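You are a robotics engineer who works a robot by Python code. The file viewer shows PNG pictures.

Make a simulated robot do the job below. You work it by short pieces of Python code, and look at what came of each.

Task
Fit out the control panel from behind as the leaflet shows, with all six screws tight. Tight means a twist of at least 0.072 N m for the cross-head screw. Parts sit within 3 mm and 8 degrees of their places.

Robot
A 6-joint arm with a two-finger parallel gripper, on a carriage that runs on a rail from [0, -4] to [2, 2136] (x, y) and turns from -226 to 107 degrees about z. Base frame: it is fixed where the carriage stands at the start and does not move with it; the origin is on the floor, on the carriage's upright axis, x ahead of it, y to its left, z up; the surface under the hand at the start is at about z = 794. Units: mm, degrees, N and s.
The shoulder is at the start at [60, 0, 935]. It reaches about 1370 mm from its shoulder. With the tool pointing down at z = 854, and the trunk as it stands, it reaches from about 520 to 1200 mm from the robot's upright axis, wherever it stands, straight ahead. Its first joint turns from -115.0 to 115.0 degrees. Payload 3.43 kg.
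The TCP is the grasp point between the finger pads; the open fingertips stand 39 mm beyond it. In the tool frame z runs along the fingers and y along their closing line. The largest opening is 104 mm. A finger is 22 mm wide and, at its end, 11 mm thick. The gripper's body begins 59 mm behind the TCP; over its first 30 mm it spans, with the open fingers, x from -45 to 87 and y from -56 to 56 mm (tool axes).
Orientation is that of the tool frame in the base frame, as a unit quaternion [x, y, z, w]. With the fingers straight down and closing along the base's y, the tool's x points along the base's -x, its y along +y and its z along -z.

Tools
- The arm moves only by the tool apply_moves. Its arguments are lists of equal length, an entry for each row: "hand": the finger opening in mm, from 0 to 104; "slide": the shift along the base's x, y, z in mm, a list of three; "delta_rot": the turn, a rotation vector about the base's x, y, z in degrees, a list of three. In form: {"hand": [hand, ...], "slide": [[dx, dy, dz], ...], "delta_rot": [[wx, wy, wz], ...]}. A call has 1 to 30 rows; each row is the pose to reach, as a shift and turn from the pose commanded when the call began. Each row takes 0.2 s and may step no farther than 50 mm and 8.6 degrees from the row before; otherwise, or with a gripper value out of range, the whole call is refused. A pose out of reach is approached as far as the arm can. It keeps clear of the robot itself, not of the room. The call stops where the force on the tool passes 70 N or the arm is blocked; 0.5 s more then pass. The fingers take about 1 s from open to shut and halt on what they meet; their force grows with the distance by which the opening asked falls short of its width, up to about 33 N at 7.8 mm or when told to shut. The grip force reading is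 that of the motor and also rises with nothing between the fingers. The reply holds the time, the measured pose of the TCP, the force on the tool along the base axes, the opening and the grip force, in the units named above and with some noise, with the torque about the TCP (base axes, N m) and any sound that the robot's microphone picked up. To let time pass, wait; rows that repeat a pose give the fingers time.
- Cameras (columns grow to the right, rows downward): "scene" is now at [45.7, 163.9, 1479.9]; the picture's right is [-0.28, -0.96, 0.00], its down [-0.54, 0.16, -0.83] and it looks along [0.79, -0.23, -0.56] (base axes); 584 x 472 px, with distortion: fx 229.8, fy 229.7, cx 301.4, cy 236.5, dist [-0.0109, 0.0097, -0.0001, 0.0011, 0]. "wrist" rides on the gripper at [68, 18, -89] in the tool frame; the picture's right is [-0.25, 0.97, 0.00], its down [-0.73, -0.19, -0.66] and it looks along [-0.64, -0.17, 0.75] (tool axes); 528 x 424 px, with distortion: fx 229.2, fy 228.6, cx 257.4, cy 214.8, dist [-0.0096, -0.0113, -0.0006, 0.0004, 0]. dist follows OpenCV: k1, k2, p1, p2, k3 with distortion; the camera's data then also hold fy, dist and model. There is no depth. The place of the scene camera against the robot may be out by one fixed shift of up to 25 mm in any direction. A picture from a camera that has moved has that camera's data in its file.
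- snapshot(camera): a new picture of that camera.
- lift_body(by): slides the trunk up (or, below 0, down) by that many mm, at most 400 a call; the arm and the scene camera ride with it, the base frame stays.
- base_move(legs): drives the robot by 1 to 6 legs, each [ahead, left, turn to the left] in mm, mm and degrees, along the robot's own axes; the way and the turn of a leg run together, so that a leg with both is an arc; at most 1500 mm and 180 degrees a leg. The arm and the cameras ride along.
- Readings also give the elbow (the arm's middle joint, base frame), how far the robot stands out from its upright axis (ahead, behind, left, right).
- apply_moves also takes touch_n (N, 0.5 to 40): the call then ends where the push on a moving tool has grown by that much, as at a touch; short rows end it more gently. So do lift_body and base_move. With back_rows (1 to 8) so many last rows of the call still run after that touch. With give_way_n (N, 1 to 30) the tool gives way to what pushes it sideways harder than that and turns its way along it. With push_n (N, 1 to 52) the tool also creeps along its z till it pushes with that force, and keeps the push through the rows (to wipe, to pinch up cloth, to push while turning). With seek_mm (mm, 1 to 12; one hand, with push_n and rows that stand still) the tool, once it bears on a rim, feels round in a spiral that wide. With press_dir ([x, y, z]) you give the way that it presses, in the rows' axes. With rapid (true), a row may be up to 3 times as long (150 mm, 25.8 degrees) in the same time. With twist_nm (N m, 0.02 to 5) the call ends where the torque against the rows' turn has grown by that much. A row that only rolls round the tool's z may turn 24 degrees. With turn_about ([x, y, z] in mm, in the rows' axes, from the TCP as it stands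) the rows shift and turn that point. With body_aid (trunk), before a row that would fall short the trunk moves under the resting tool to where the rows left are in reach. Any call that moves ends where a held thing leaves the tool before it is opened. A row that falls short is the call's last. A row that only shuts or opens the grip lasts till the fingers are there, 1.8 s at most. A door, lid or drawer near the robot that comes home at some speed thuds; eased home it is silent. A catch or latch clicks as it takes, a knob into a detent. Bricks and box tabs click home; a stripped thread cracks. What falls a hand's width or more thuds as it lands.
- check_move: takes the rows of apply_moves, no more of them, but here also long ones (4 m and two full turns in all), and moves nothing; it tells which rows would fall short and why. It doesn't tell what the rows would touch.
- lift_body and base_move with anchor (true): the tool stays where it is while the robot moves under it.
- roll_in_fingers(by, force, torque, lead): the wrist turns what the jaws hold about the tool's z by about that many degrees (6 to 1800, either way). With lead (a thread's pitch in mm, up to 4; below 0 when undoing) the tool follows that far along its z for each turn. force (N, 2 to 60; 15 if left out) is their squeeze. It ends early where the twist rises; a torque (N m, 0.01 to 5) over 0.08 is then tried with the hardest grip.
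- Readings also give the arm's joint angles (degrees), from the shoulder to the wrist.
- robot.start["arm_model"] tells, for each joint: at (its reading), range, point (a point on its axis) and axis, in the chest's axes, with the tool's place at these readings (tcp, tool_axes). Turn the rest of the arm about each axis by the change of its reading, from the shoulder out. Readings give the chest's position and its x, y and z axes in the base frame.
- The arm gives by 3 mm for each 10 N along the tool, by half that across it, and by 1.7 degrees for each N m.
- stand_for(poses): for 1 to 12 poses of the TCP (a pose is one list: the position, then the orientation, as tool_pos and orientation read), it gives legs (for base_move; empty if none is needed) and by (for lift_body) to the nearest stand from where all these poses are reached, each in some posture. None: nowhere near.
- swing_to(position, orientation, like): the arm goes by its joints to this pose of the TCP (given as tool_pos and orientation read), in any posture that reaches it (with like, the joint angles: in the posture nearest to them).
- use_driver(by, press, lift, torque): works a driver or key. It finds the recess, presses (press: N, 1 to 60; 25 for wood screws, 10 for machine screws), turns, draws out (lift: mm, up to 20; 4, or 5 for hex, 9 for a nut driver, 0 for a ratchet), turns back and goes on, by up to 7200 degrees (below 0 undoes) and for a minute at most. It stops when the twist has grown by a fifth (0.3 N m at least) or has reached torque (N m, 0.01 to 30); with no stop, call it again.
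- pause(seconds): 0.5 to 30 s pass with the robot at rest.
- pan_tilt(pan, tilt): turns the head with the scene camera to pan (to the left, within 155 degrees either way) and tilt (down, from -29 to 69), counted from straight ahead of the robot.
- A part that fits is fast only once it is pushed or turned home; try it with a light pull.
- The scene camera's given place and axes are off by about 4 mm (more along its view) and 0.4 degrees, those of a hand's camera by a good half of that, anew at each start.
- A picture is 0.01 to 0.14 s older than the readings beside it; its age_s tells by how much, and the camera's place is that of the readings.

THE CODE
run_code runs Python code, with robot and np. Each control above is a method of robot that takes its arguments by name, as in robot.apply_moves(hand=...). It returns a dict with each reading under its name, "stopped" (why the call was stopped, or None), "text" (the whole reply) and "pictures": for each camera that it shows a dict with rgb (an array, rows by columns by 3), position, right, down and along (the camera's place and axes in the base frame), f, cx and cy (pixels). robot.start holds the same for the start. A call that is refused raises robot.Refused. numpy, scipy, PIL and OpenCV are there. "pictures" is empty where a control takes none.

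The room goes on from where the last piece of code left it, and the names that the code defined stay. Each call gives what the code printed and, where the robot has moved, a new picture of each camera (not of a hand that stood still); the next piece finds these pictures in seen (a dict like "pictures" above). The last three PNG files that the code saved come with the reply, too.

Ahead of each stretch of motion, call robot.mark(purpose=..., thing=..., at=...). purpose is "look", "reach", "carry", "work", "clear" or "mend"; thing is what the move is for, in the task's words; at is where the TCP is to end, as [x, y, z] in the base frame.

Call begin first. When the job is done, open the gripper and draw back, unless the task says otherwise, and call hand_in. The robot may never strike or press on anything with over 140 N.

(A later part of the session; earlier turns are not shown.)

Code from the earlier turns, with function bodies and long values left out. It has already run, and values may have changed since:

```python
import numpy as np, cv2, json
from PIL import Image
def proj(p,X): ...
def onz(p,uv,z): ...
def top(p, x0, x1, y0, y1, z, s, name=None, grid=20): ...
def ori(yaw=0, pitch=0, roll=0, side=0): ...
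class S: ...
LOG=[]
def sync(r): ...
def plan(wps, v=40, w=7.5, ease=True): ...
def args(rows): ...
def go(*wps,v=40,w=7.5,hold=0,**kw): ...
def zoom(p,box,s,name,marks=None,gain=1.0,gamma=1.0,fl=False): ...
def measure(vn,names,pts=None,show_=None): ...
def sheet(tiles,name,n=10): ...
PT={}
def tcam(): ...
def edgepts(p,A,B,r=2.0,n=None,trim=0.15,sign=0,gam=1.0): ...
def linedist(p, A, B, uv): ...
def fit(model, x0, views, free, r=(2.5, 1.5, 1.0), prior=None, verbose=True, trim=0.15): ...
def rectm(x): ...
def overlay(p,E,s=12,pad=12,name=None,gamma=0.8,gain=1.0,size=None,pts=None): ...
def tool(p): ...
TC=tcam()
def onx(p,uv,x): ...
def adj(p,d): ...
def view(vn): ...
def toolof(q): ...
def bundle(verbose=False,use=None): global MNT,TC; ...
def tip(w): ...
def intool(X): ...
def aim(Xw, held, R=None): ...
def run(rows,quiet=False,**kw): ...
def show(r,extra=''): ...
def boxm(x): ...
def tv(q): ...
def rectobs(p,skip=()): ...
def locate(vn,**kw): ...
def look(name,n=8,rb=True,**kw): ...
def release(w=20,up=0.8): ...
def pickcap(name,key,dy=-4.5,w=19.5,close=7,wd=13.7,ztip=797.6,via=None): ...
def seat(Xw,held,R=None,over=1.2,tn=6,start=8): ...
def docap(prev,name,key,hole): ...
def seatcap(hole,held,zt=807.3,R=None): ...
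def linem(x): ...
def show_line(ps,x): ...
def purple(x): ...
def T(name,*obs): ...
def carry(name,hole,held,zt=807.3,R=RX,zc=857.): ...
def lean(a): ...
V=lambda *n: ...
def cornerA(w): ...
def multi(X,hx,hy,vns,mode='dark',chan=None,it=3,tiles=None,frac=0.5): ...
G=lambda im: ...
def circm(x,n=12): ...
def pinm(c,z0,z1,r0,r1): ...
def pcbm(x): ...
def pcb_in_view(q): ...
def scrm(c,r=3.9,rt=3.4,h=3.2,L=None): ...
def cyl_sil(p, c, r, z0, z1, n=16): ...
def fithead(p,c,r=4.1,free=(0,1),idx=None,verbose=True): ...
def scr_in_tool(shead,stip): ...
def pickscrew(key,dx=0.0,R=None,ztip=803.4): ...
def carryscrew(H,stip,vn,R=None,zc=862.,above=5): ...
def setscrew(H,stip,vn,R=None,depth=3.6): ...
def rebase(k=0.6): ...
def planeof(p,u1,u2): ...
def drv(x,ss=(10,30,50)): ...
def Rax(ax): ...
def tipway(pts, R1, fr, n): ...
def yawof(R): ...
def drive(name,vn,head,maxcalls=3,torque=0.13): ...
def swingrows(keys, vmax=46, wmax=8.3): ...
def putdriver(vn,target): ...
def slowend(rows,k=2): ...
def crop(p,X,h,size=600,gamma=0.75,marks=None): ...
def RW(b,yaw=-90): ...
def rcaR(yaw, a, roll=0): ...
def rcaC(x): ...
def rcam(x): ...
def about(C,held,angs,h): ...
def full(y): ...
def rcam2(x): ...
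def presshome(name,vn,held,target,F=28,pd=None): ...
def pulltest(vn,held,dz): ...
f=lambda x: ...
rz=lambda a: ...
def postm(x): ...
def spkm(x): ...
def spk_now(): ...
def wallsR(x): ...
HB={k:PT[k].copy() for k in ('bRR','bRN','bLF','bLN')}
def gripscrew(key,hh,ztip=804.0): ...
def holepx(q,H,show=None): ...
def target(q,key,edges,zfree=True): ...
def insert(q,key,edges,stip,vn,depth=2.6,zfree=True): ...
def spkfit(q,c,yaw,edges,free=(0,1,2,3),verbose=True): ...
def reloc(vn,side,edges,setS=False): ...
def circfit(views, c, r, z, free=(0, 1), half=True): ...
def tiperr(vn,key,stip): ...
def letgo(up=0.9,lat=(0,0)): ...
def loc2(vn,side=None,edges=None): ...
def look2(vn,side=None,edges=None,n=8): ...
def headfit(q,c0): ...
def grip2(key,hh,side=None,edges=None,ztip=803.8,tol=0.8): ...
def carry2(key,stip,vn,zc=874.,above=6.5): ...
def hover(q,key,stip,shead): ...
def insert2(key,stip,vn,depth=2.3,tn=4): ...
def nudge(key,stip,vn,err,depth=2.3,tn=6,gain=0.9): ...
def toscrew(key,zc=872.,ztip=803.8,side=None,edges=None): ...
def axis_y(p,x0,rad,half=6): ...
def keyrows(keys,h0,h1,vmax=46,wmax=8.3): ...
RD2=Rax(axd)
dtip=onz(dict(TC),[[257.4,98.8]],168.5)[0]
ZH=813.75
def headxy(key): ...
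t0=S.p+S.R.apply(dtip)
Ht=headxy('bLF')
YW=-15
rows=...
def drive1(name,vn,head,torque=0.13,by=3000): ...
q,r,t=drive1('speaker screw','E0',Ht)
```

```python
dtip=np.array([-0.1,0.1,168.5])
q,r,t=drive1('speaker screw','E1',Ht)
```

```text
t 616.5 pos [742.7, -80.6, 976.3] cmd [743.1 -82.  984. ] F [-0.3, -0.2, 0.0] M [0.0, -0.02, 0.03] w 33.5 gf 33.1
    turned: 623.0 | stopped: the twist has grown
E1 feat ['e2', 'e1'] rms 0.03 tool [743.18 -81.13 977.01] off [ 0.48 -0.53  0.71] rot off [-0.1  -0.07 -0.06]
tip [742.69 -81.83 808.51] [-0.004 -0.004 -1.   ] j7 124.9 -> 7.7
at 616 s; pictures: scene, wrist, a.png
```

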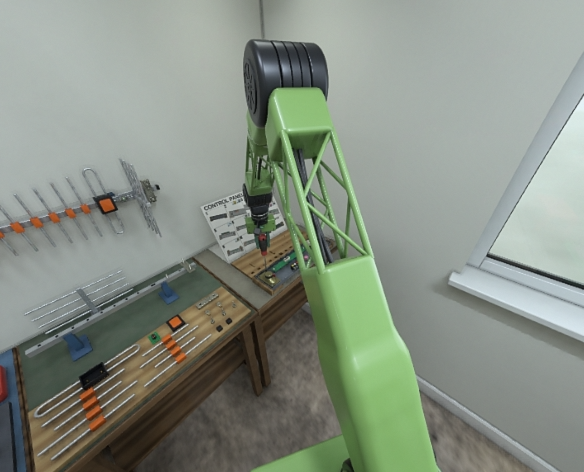

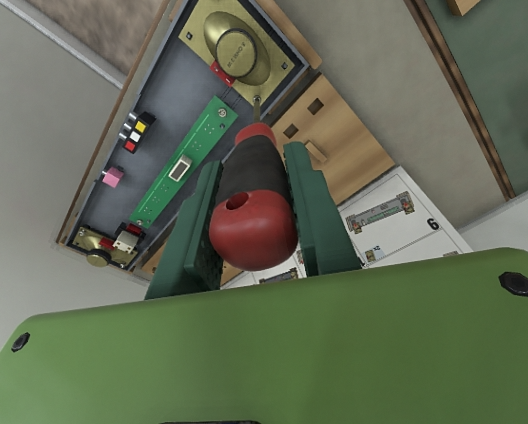

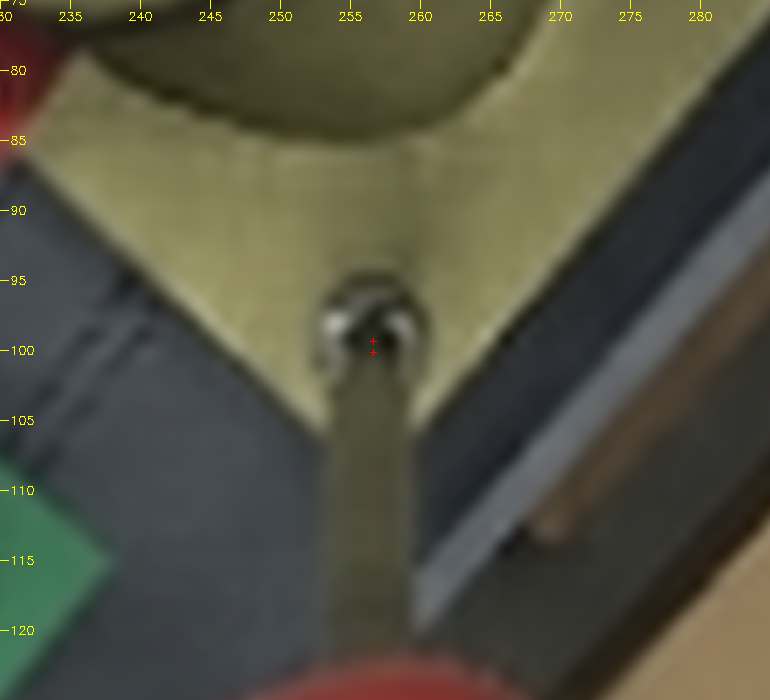

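```python
def tonext(key,vn,zc=848.,via=None):
    Ht=headxy(key); yw=yawof(S.R); R=ori(yaw=yw)
    robot.mark(purpose='carry',thing='screwdriver',at=[float(x) for x in Ht+[0,0,176]])
    t0=S.p+S.R.apply(dtip); d=(Ht-t0)*[1,1,0]; u=d/np.linalg.norm(d)
    P=lambda t:np.array(t)-R.apply(dtip)
    wps=[(S.p+[0,0,9],S.R,None,5),(P([*(t0+u*12)[:2],zc-4]),R,None)]+([(P(v),R,None) for v in via] if via else [])+[(P([*(Ht-u*22)[:2],zc]),R,None),(P([*(Ht-u*2)[:2],zc-16]),R,None),(P(Ht+[0,0,7]),R,None,6)]
    rows=plan(wps,44,7.5); t=robot.check_move(**args(rows[:30]))['text']; print(len(rows),t)
    if 'every row' not in t: return None
    r=run(rows)
    q=look2(vn); tp=S.t+S.Rm.apply(dtip); print('tip',tp.round(2),S.Rm.apply([0,0,1]).round(3),'j7',r['joint angles'][-1])
    h=headfit(q,Ht)
    zoom(q,(230,75,285,125),14,'a.png',marks=proj(q,[tp,h[:3]])); return q,tp,h
print(yawof(S.R))
q,tp,h=tonext('bLN','E2')
```

```text
-33.717178818331845
8 every row is in reach
 t 618.5 pos [663.1, -41.3, 988.6] cmd [662.7 -42.  989.2] F [-0.1, 0.0, -1.4] M [-0.01, 0.01, -0.05] w 33.5 gf 32.5
E2 feat ['t2', 'e1'] rms 0.06 tool [664.01 -41.11 989.49] off [1.29 0.85 0.24] rot off [-0.28  0.14 -0.11]
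tip [663.75 -41.9  821.  ] [-0.002 -0.005 -1.   ] j7 7.9
head [663.35 -42.91 813.75] score 0.34
at 618 s; pictures: scene, wrist, a.png
```

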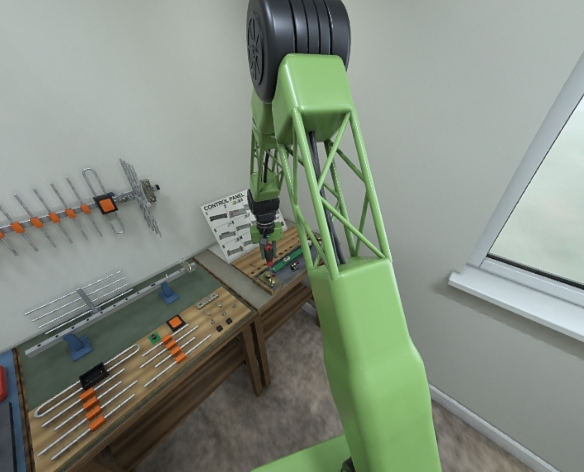

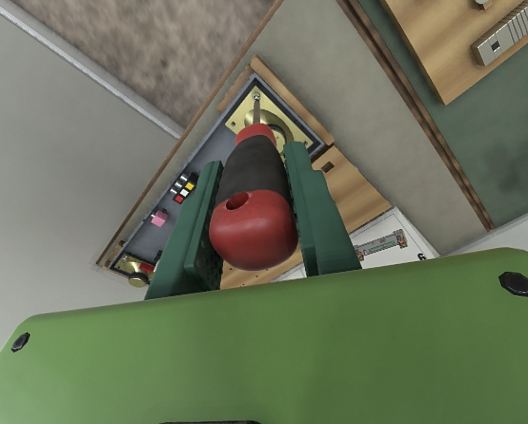

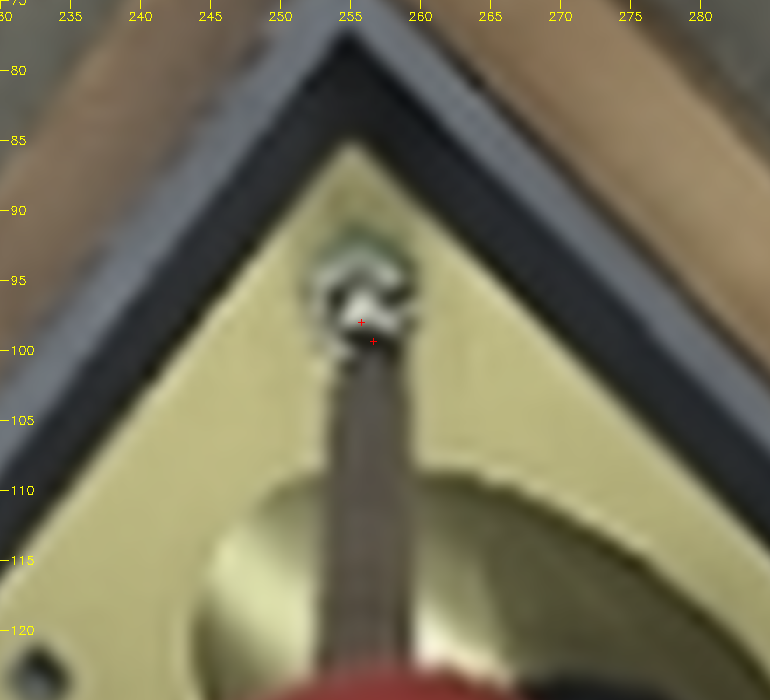

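```python
def driveall(key,vn):
    Ht=headxy(key)
    for i in range(2):
        q,r,t=drive1('speaker screw',vn+str(i),Ht)
        if r['stopped'] or np.linalg.norm((t-Ht)[:2])>2.0 or 'amiss' in r['text'] or t[2]<812: break
    return q,r,t
q,r,t=driveall('bLN','F')
```

```text
t 680.9 pos [662.4, -41.2, 983.9] cmd [662.7 -42.  989.2] F [-0.5, 0.2, -1.0] M [0.02, -0.01, 0.02] w 33.0 gf 33.1
    turned: 980.0
F0 feat [] rms None tool [662.61 -40.97 983.68] off [ 0.21  0.23 -0.22] rot off [0.02 0.   0.04]
tip [662.96 -41.29 815.18] [ 0.002 -0.001 -1.   ] j7 7.9 -> 124.8
 t 707.6 pos [662.6, -40.5, 977.1] cmd [662.6 -41.  983.7] F [0.3, 0.0, 0.4] M [-0.03, -0.02, -0.04] w 33.0 gf 33.1
    turned: 510.0 | stopped: the twist has grown
F1 feat ['e5', 'e2', 'e7', 'e3', 'e4', 'e8', 'pb'] rms 0.06 tool [662.4  -41.24 977.11] off [-0.2  -0.74  0.01] rot off [-0.15  0.02  0.06]
tip [662.84 -41.94 808.61] [ 0.002 -0.003 -1.   ] j7 124.8 -> 93.4
at 708 s; pictures: scene, wrist, a.png
```

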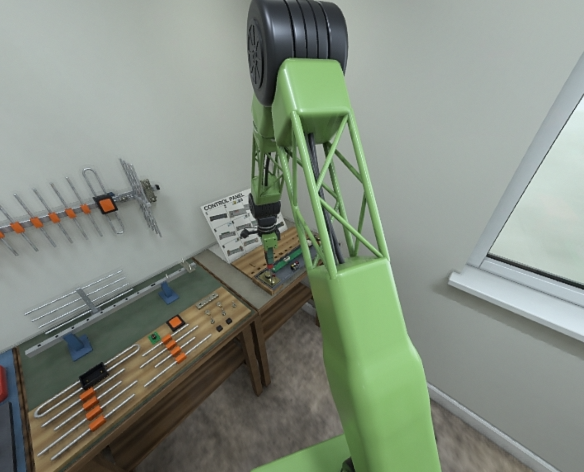

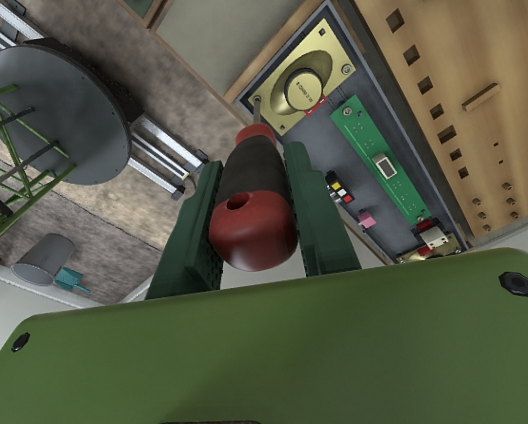

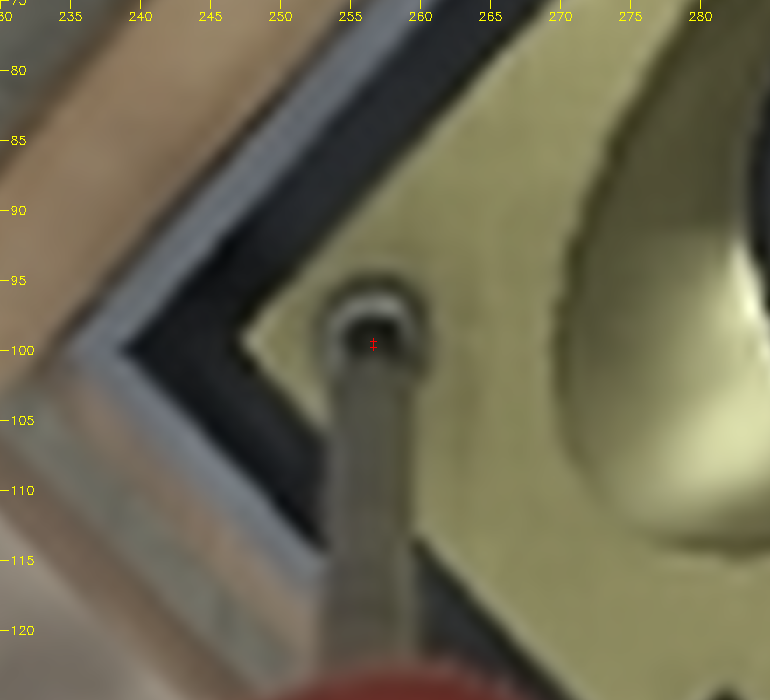

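```python
q,tp,h=tonext('bRN','E3',zc=842)
```

```text
13 every row is in reach
 t 710.6 pos [662.7, -411.8, 988.8] cmd [ 662.6 -411.7  989.2] F [0.3, 0.2, -0.3] M [0.0, -0.01, 0.0] w 33.0 gf 32.8
E3 feat ['pc'] rms 0.01 tool [ 662.18 -412.31  989.2 ] off [-0.43 -0.57 -0.05] rot off [-0.16 -0.19  0.11]
tip [ 662.77 -412.91  820.7 ] [ 0.003 -0.003 -1.   ] j7 72.0
head [ 661.55 -413.08  813.75] score 0.27
at 711 s; pictures: scene, wrist, a.png
```

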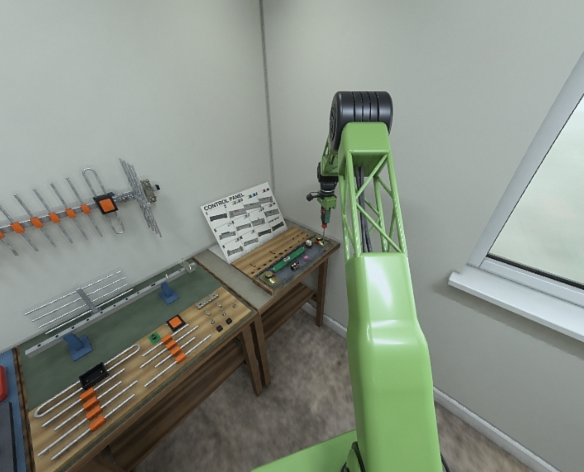

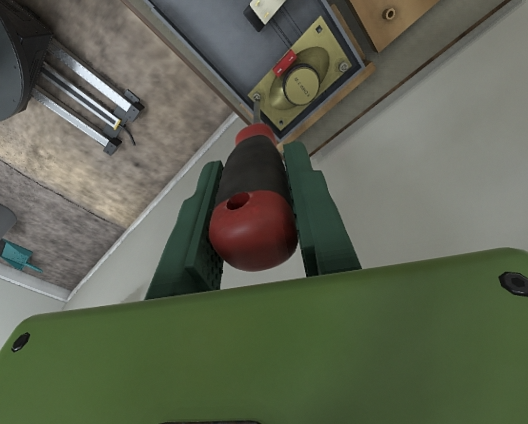

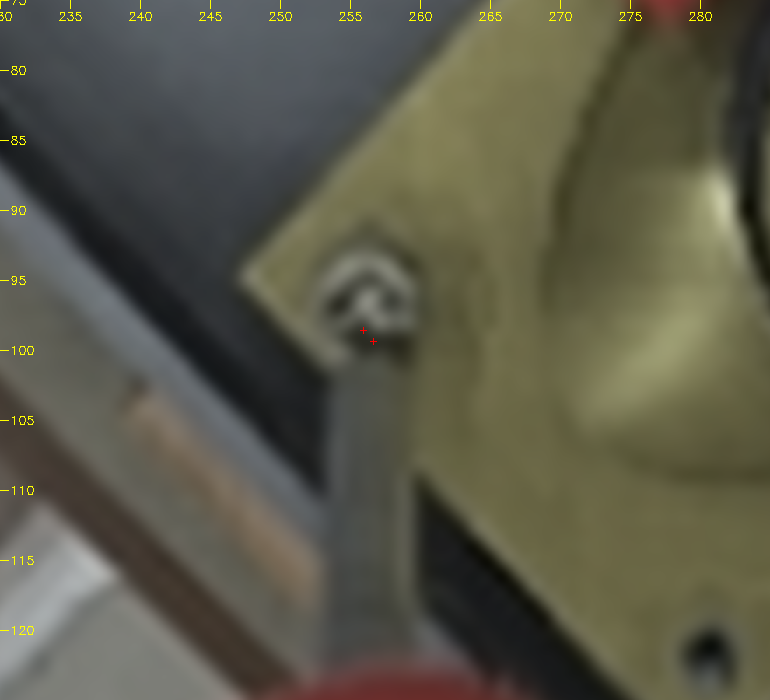

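```python
qw=q
q,r,t=driveall('bRN','G')
zoom(qw,(60,100,250,310),5,'b.png')
pn=view('N1'); zoom(pn,(0,20,210,100),5,'c.png');
```

```text
t 770.5 pos [663.0, -412.3, 982.6] cmd [ 662.6 -411.7  989.2] F [0.2, 0.1, -0.8] M [0.03, 0.0, 0.0] w 33.0 gf 32.6
    turned: 818.0
G0 feat [] rms None tool [ 662.47 -412.21  983.17] off [-0.53  0.09  0.57] rot off [ 0.02  0.11 -0.02]
tip [ 662.73 -412.22  814.67] [ 0.002  0.001 -1.   ] j7 72.0 -> 126.5
 t 806.4 pos [662.4, -410.9, 975.7] cmd [ 662.5 -412.2  983.2] F [1.0, -0.2, -0.2] M [0.01, -0.03, 0.0] w 33.0 gf 33.1
    turned: 670.0 | stopped: the twist has grown
G1 feat ['pc'] rms 0.02 tool [ 663.08 -411.65  977.25] off [ 0.68 -0.75  1.55] rot off [-0.08 -0.18  0.05]
tip [ 662.61 -412.24  808.75] [-0.003 -0.003 -1.   ] j7 126.5 -> 73.2
at 806 s; pictures: scene, wrist, a.png, b.png, c.png
```

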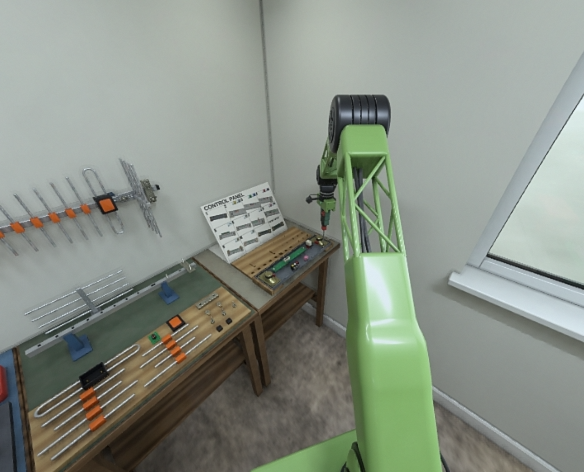

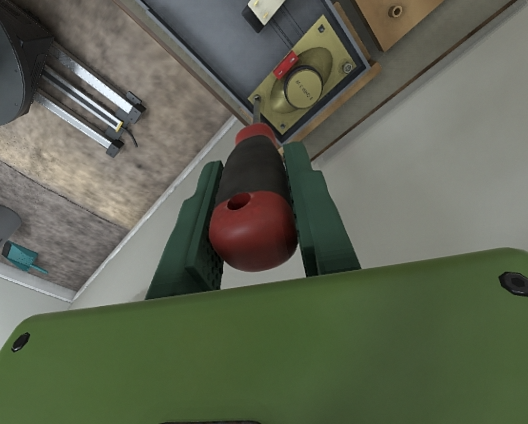

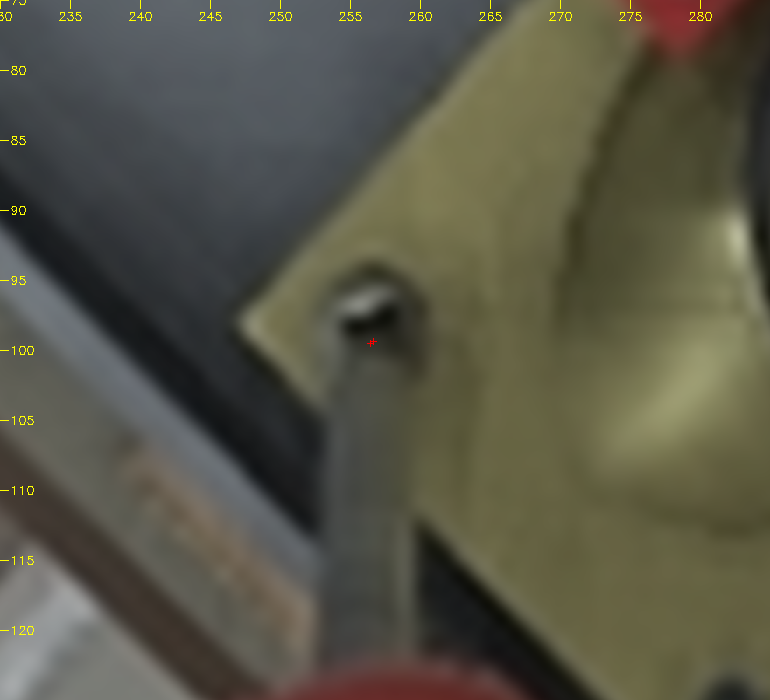

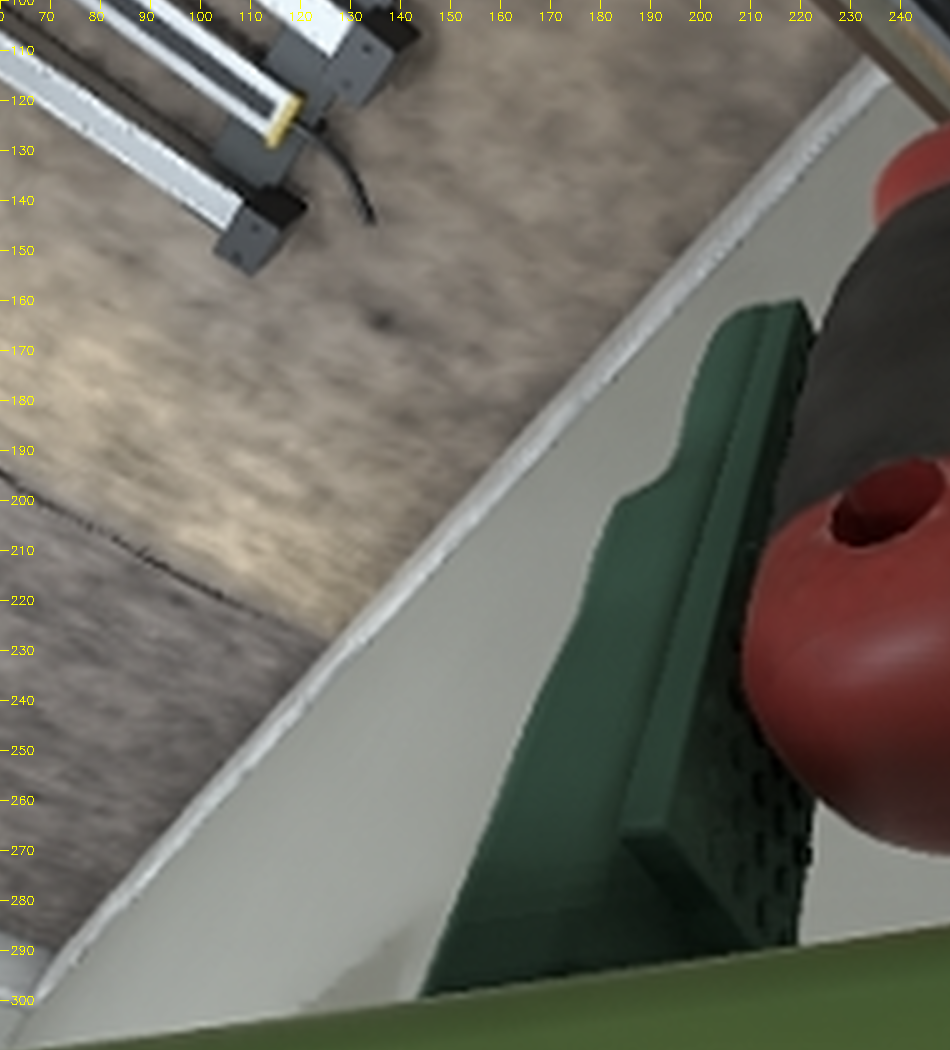

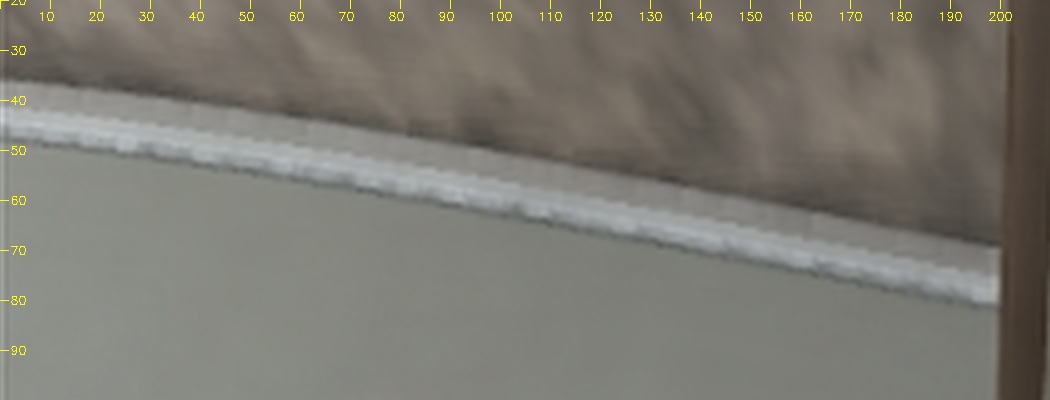

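```python
print(onz(pn,[[100,50.3],[190,67.3]],0).round(0),onz(pn,[[100,62.7],[190,80]],80).round(0))
print(onz(qw,[[220,124.5],[180,170.5]],0).round(0),onz(qw,[[220,135],[180,179.5]],80).round(0))
q,tp,h=tonext('bRR','E4',zc=848)
```

```text
[[ 149. -522.    0.]
 [ 447. -521.    0.]] [[ 185. -542.   80.]
 [ 464. -542.   80.]]
[[ 321. -519.    0.]
 [ -19. -525.    0.]] [[ 314. -538.   80.]
 [  -9. -543.   80.]]
8 every row is in reach
 t 808.3 pos [746.2, -450.1, 988.7] cmd [ 742.6 -451.8  989.2] F [-0.4, 0.9, -0.5] M [0.0, 0.01, 0.0] w 33.0 gf 32.9
E4 feat ['pc', 'pf', 'pb'] rms 0.04 tool [ 744.58 -451.82  989.78] off [ 1.95 -0.05  0.53] rot off [-0.16  0.27 -0.06]
tip [ 743.83 -452.42  821.28] [-0.005 -0.003 -1.   ] j7 75.1
head [ 741.77 -453.4   813.75] score 0.4
at 808 s; pictures: scene, wrist, a.png
```

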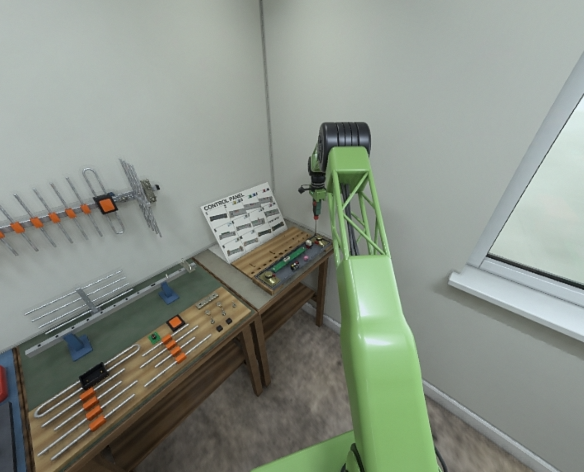

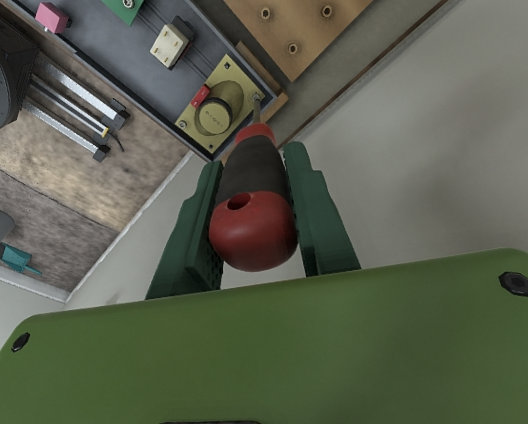

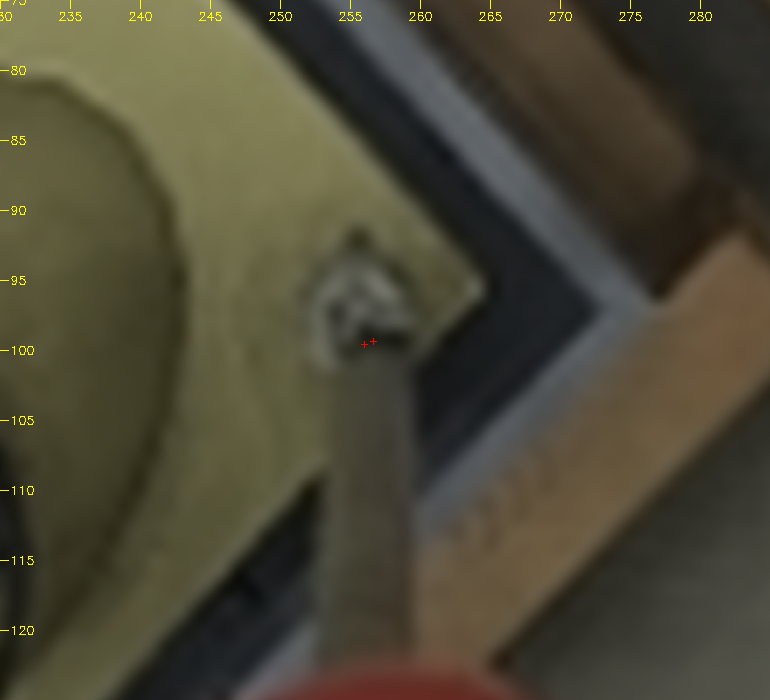

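```python
q,r,t=driveall('bRR','H')
```

```text
t 867.5 pos [741.4, -450.2, 981.3] cmd [ 742.6 -451.8  989.2] F [-0.4, -0.1, -1.2] M [0.0, -0.01, -0.01] w 32.7 gf 32.3
    turned: 728.0
H0 feat ['e7', 'pa', 'pc', 'pb'] rms 0.05 tool [ 741.65 -452.04  983.12] off [ 0.25 -1.84  1.82] rot off [-0.07 -0.08 -0.14]
tip [ 741.78 -452.03  814.62] [ 0.001  0.001 -1.   ] j7 75.1 -> 122.5
 t 911.0 pos [742.5, -449.3, 976.0] cmd [ 741.7 -452.   983.1] F [-0.5, 0.1, 0.7] M [-0.02, 0.01, 0.0] w 32.7 gf 32.9
    turned: 782.0 | stopped: the twist has grown
H1 feat ['t1', 't2', 't3', 'e8', 'pa', 'pc', 'pb', 'pe'] rms 0.08 tool [ 742.88 -450.46  977.17] off [ 0.38 -1.16  1.17] rot off [-0.06 -0.02 -0.04]
tip [ 743.66 -452.48  808.69] [ 0.004 -0.012 -1.   ] j7 122.5 -> -18.6
at 911 s; pictures: scene, wrist, a.png
```

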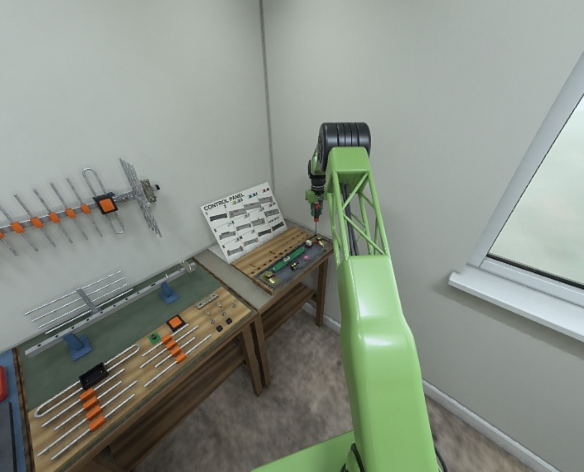

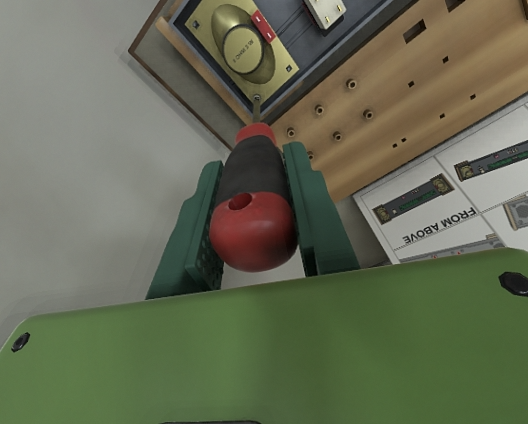

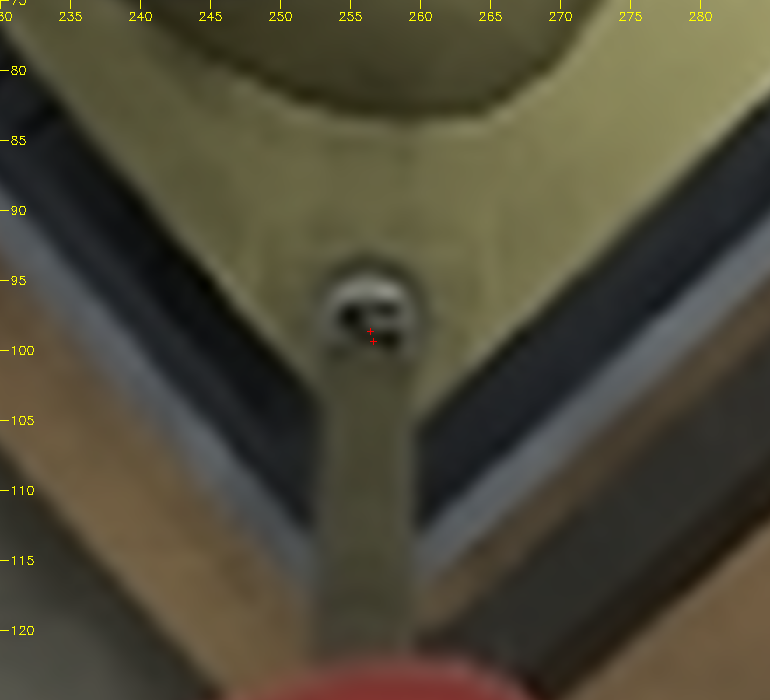

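```python
RD1=RD2
tg=np.array([678.0,31.2,794.4])
rows=slowend(putdriver('P',tg))
t=robot.check_move(**args(rows[:30]))['text']; print(len(rows),t)
t2=robot.check_move(**args(rows[::2]+[rows[-1]]))['text']; print(t2)
if 'every row' in t and 'every row' in t2:
    r=run(rows)
    q=look2('D19'); print(S.t+S.Rm.apply(dtip))
```

```text
27 every row is in reach
29 every row is in reach
every row is in reach
 t 917.4 pos [676.3, 30.1, 798.6] cmd [677.   31.2 801.4] F [0.2, 0.3, -1.7] M [0.0, 0.04, -0.01] w 32.7 gf 33.8
D19 feat [] rms None tool [676.22  29.75 799.42] off [-0.78 -1.45 -1.98] rot off [ 0.17 -0.05 -0.06]
[844.52421462  28.6513776  791.37414186]
at 917 s; pictures: scene, wrist
```

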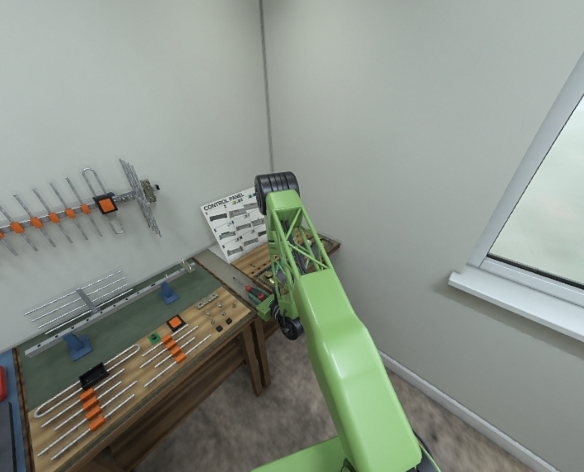

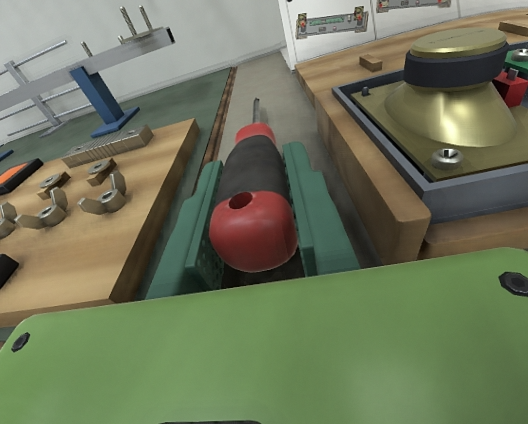

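```python
r=go((S.p+[1.3,0.8,-8.5],RD2,None,2),touch_n=3)
print(r['stopped'])
if r['stopped']:
    robot.mark(purpose='clear',thing='screwdriver',at=[665,10,930])
    r=go((None,None,43),quiet=True)
    wps=[(S.p+[0,0,26],RD2,44,13),([672,28,870],lean(68),50),([665,10,930],lean(42),60)]
    rows=plan(wps,40,7.5); t=robot.check_move(**args(rows))['text']; print(t)
    if 'every row' in t: r=run(rows)
q=look2('Z0')
Image.fromarray(q['rgb']).resize((1320,1060),Image.BICUBIC).save('a.png')
```

```text
t 919.0 pos [677.3, 31.8, 794.8] cmd [678.   31.8 794.9] F [-0.3, 0.5, 0.8] M [-0.02, 0.01, 0.0] w 32.7 gf 32.2
    stopped in row 5: the force on the tool changed by as much as was asked; the commanded pose now lies on the row's line, as far along as the tool got
stopped in row 5: the force on the tool changed by as much as was asked; the commanded pose now lies on the row's line, as far along as the tool got
every row is in reach
 t 922.1 pos [664.4, 9.9, 928.7] cmd [665.  10. 930.] F [0.1, 0.8, -1.1] M [-0.02, 0.03, 0.0] w 60.3 gf 0.1
Z0 feat ['e5', 'e2', 'e1', 'e3', 'e4'] rms 0.03 tool [664.58   8.85 929.41] off [-0.42 -1.15 -0.59] rot off [ 0.12 -0.1   0.03]
at 922 s; pictures: scene, wrist, a.png
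```

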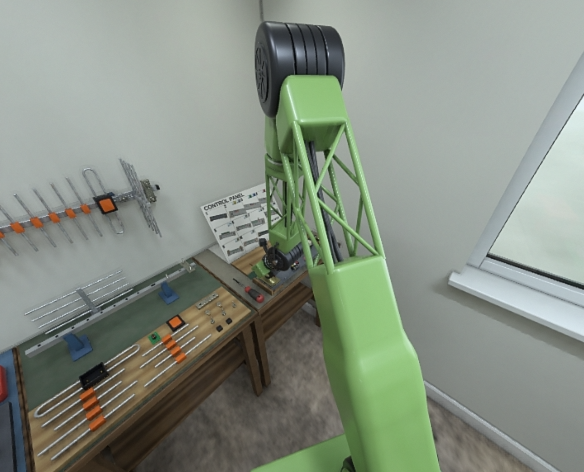

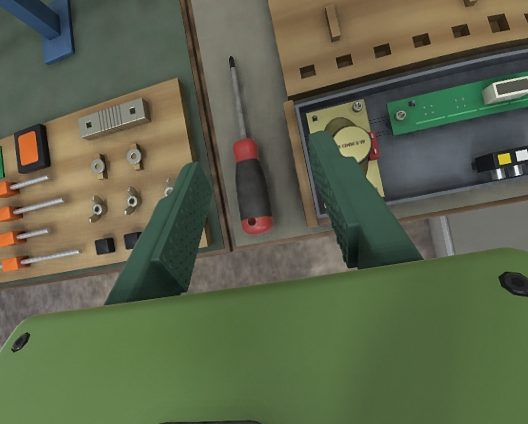

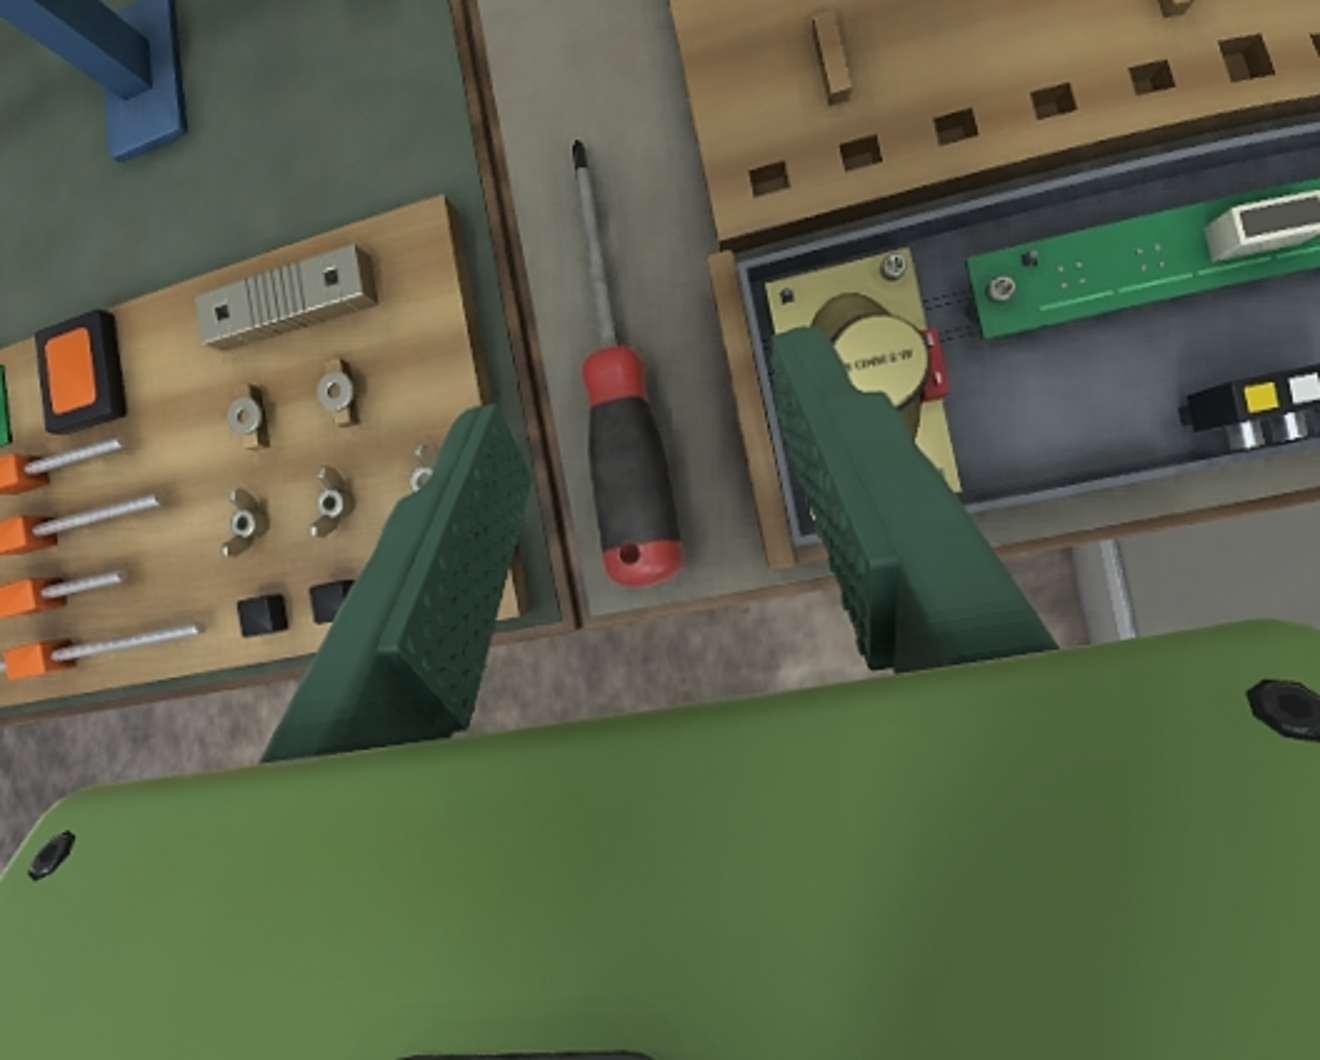

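```python
print('driver tip now',onz(q,[[231.3,56.5]],786.3).round(1))
a=top(view('E0'),640,770,-480,-10,812,3,grid=0); b=top(view('E1'),640,770,-480,-10,812,3,grid=0); c_=top(view('D18'),640,770,-480,-10,812,3,grid=0)
Image.fromarray(np.vstack([a,b,c_])).save('a.png')
ph=view('H1'); pl=view('Ksb')
im=zoom(ph,(365,140,528,250),7,None); Image.fromarray(im[::-1,::-1]).save('b.png')
# PCB screws' heights, from low side views
tiles=[]
for vn,X in (('J4',[722.7,-110,817.2]),('Q6',[722.7,-110,817.2]),('S8',[722.7,-321,817.2]),('J0',[722.7,-321,817.2]),('D19',[662.86,-41.93,810.6]),('Z0',[742.83,-82.03,810.6])):
    p=view(vn); X=np.array(X); 
    if abs(X[1]+110)<1: X[:2]=PT['bPL'][:2]
    if abs(X[1]+321)<1: X[:2]=PT['bPR'][:2]
    tiles.append(overlay(p,circm([X[0],X[1],X[2]-3.4,4.5],16)+circm([X[0],X[1],X[2]-0.9,4.5],16),size=380,pad=8))
sheet(tiles,'c.png',n=3)
w=view('W0'); print(proj(w,[[880,32,786],[676,30,796]]))
```

```text
driver tip now [[843.7  29.4 786.3]]
[[355.78009692 170.50419571]
 [359.17832329  25.56743024]]
at 922 s; pictures: a.png, b.png, c.png
```

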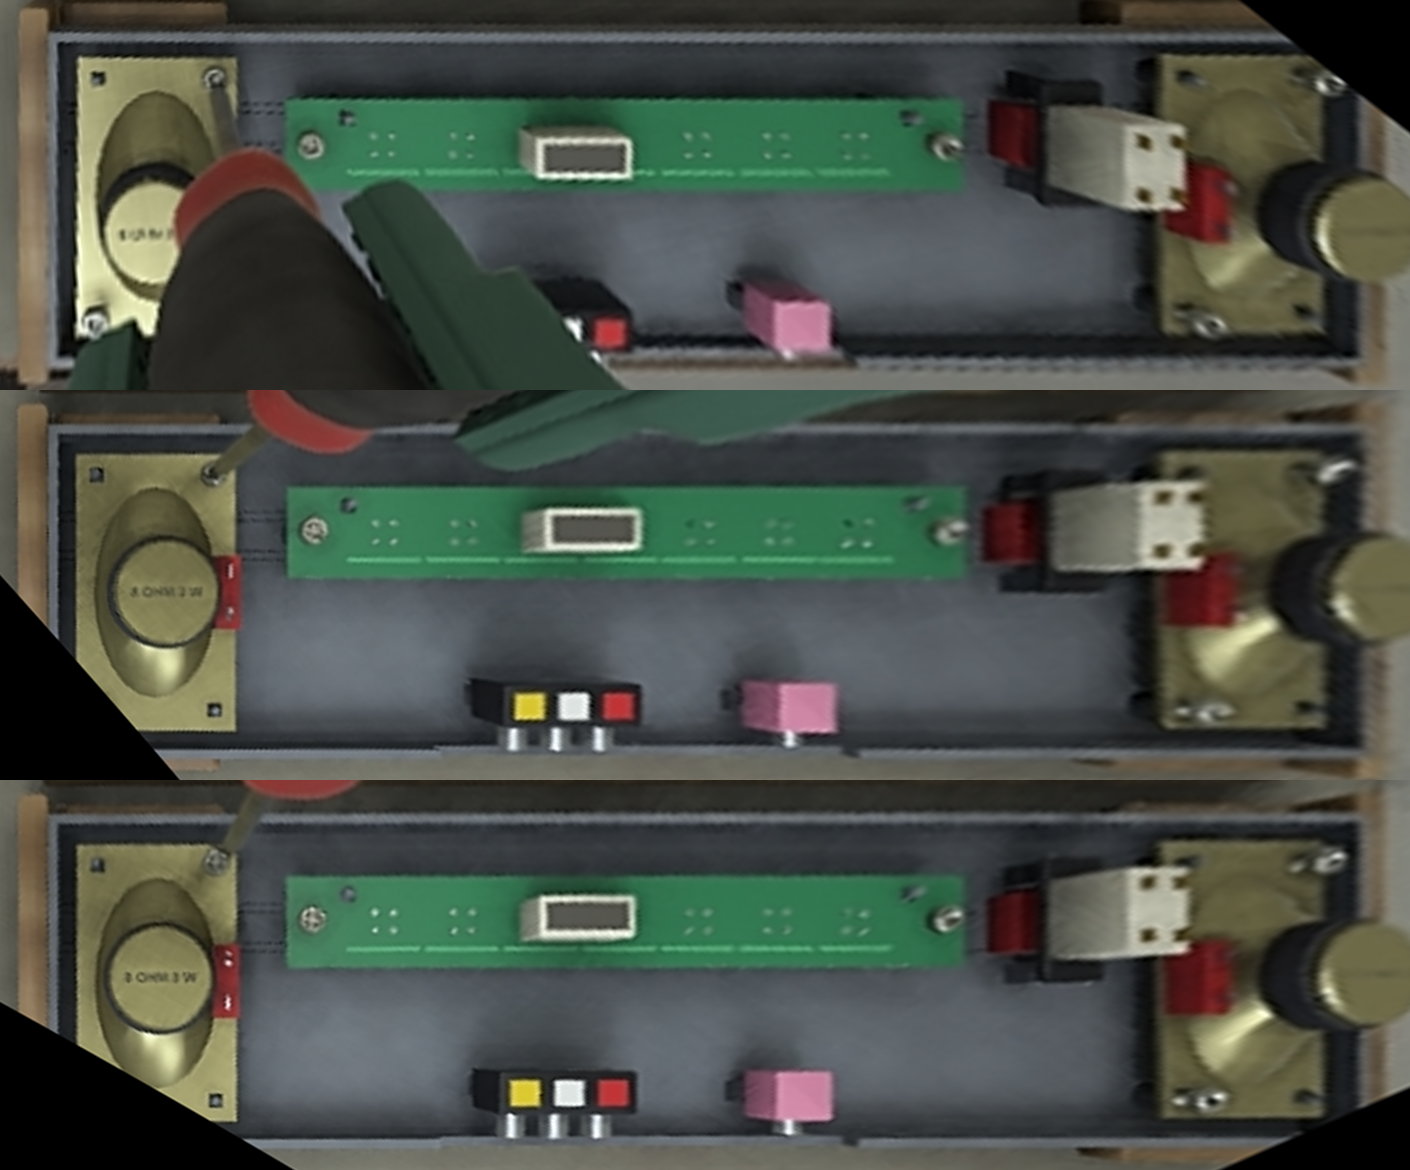

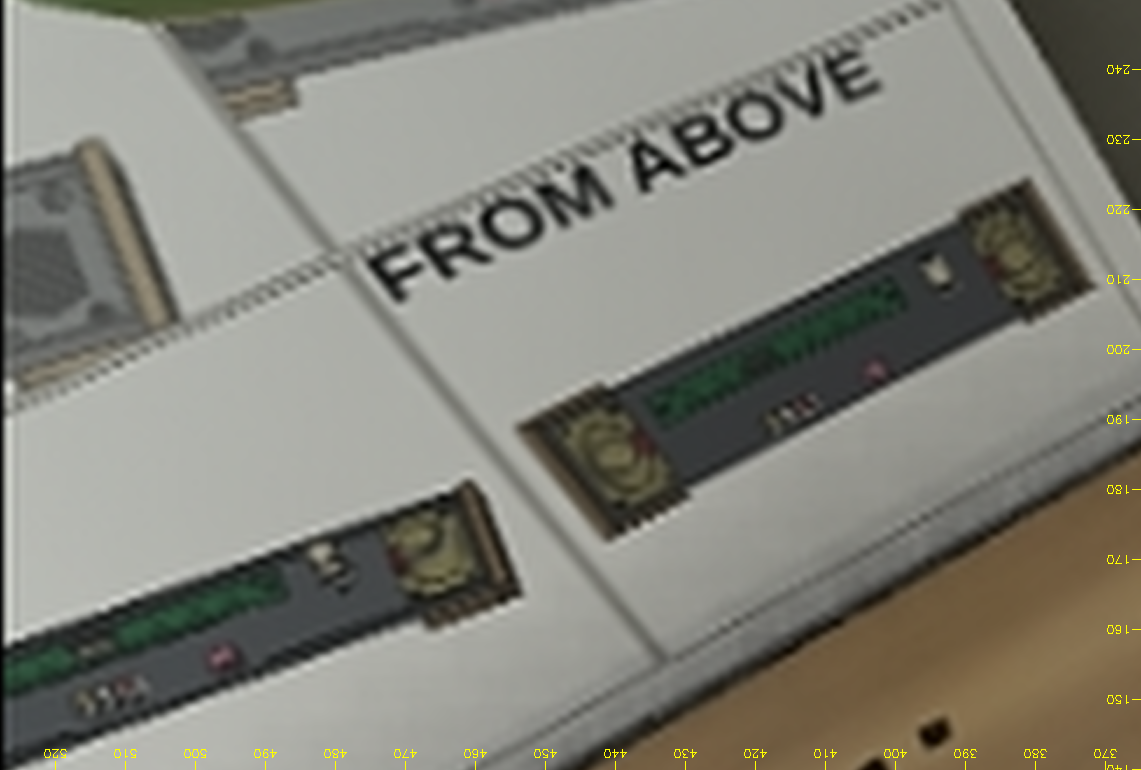

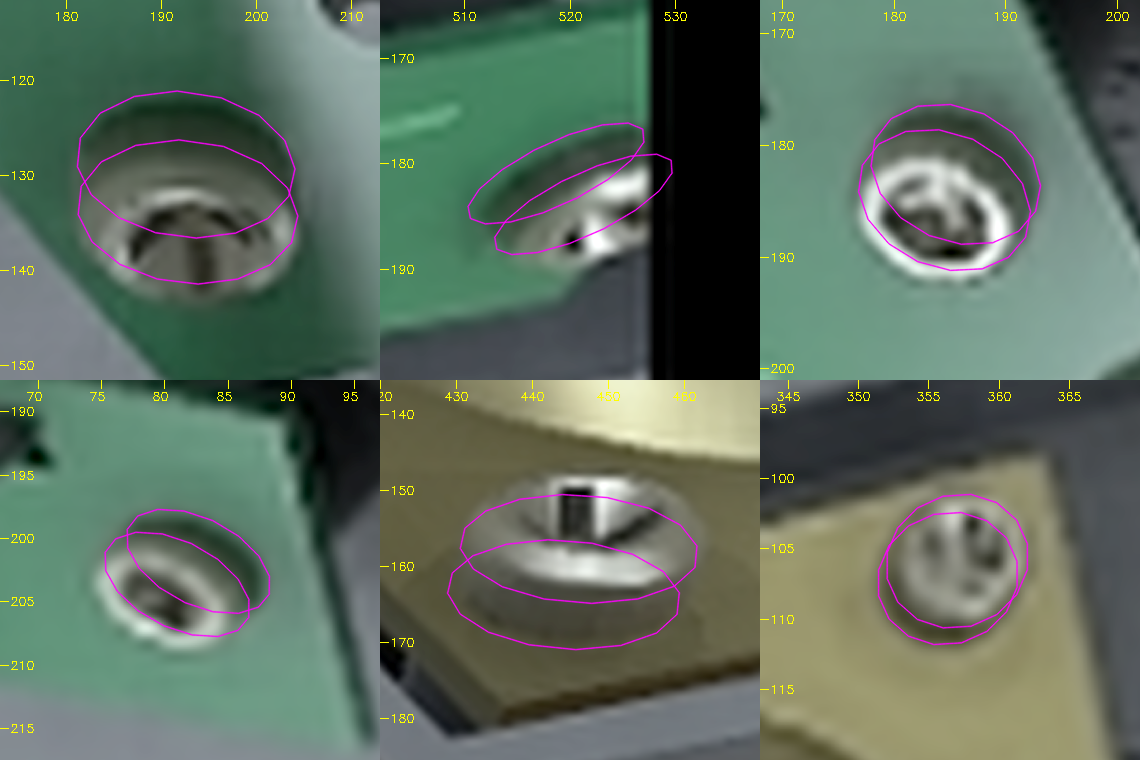

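```python
zoom(w,(335,10,385,190),6,'a.png',marks=proj(w,[[880,32,786],[676,30,796],[843.7,29.4,786.3],[893.7,29.4,786.3]]))
print(S.last['tool_pos'],S.last['grip_width'])
```

```text
[664.4, 9.9, 928.7] 60.3
at 922 s; pictures: a.png
```

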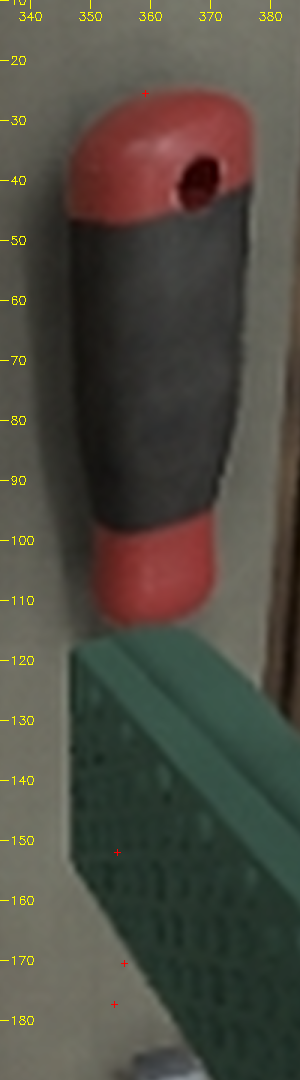

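Request:
hand_in()

```text
Handed in.
```

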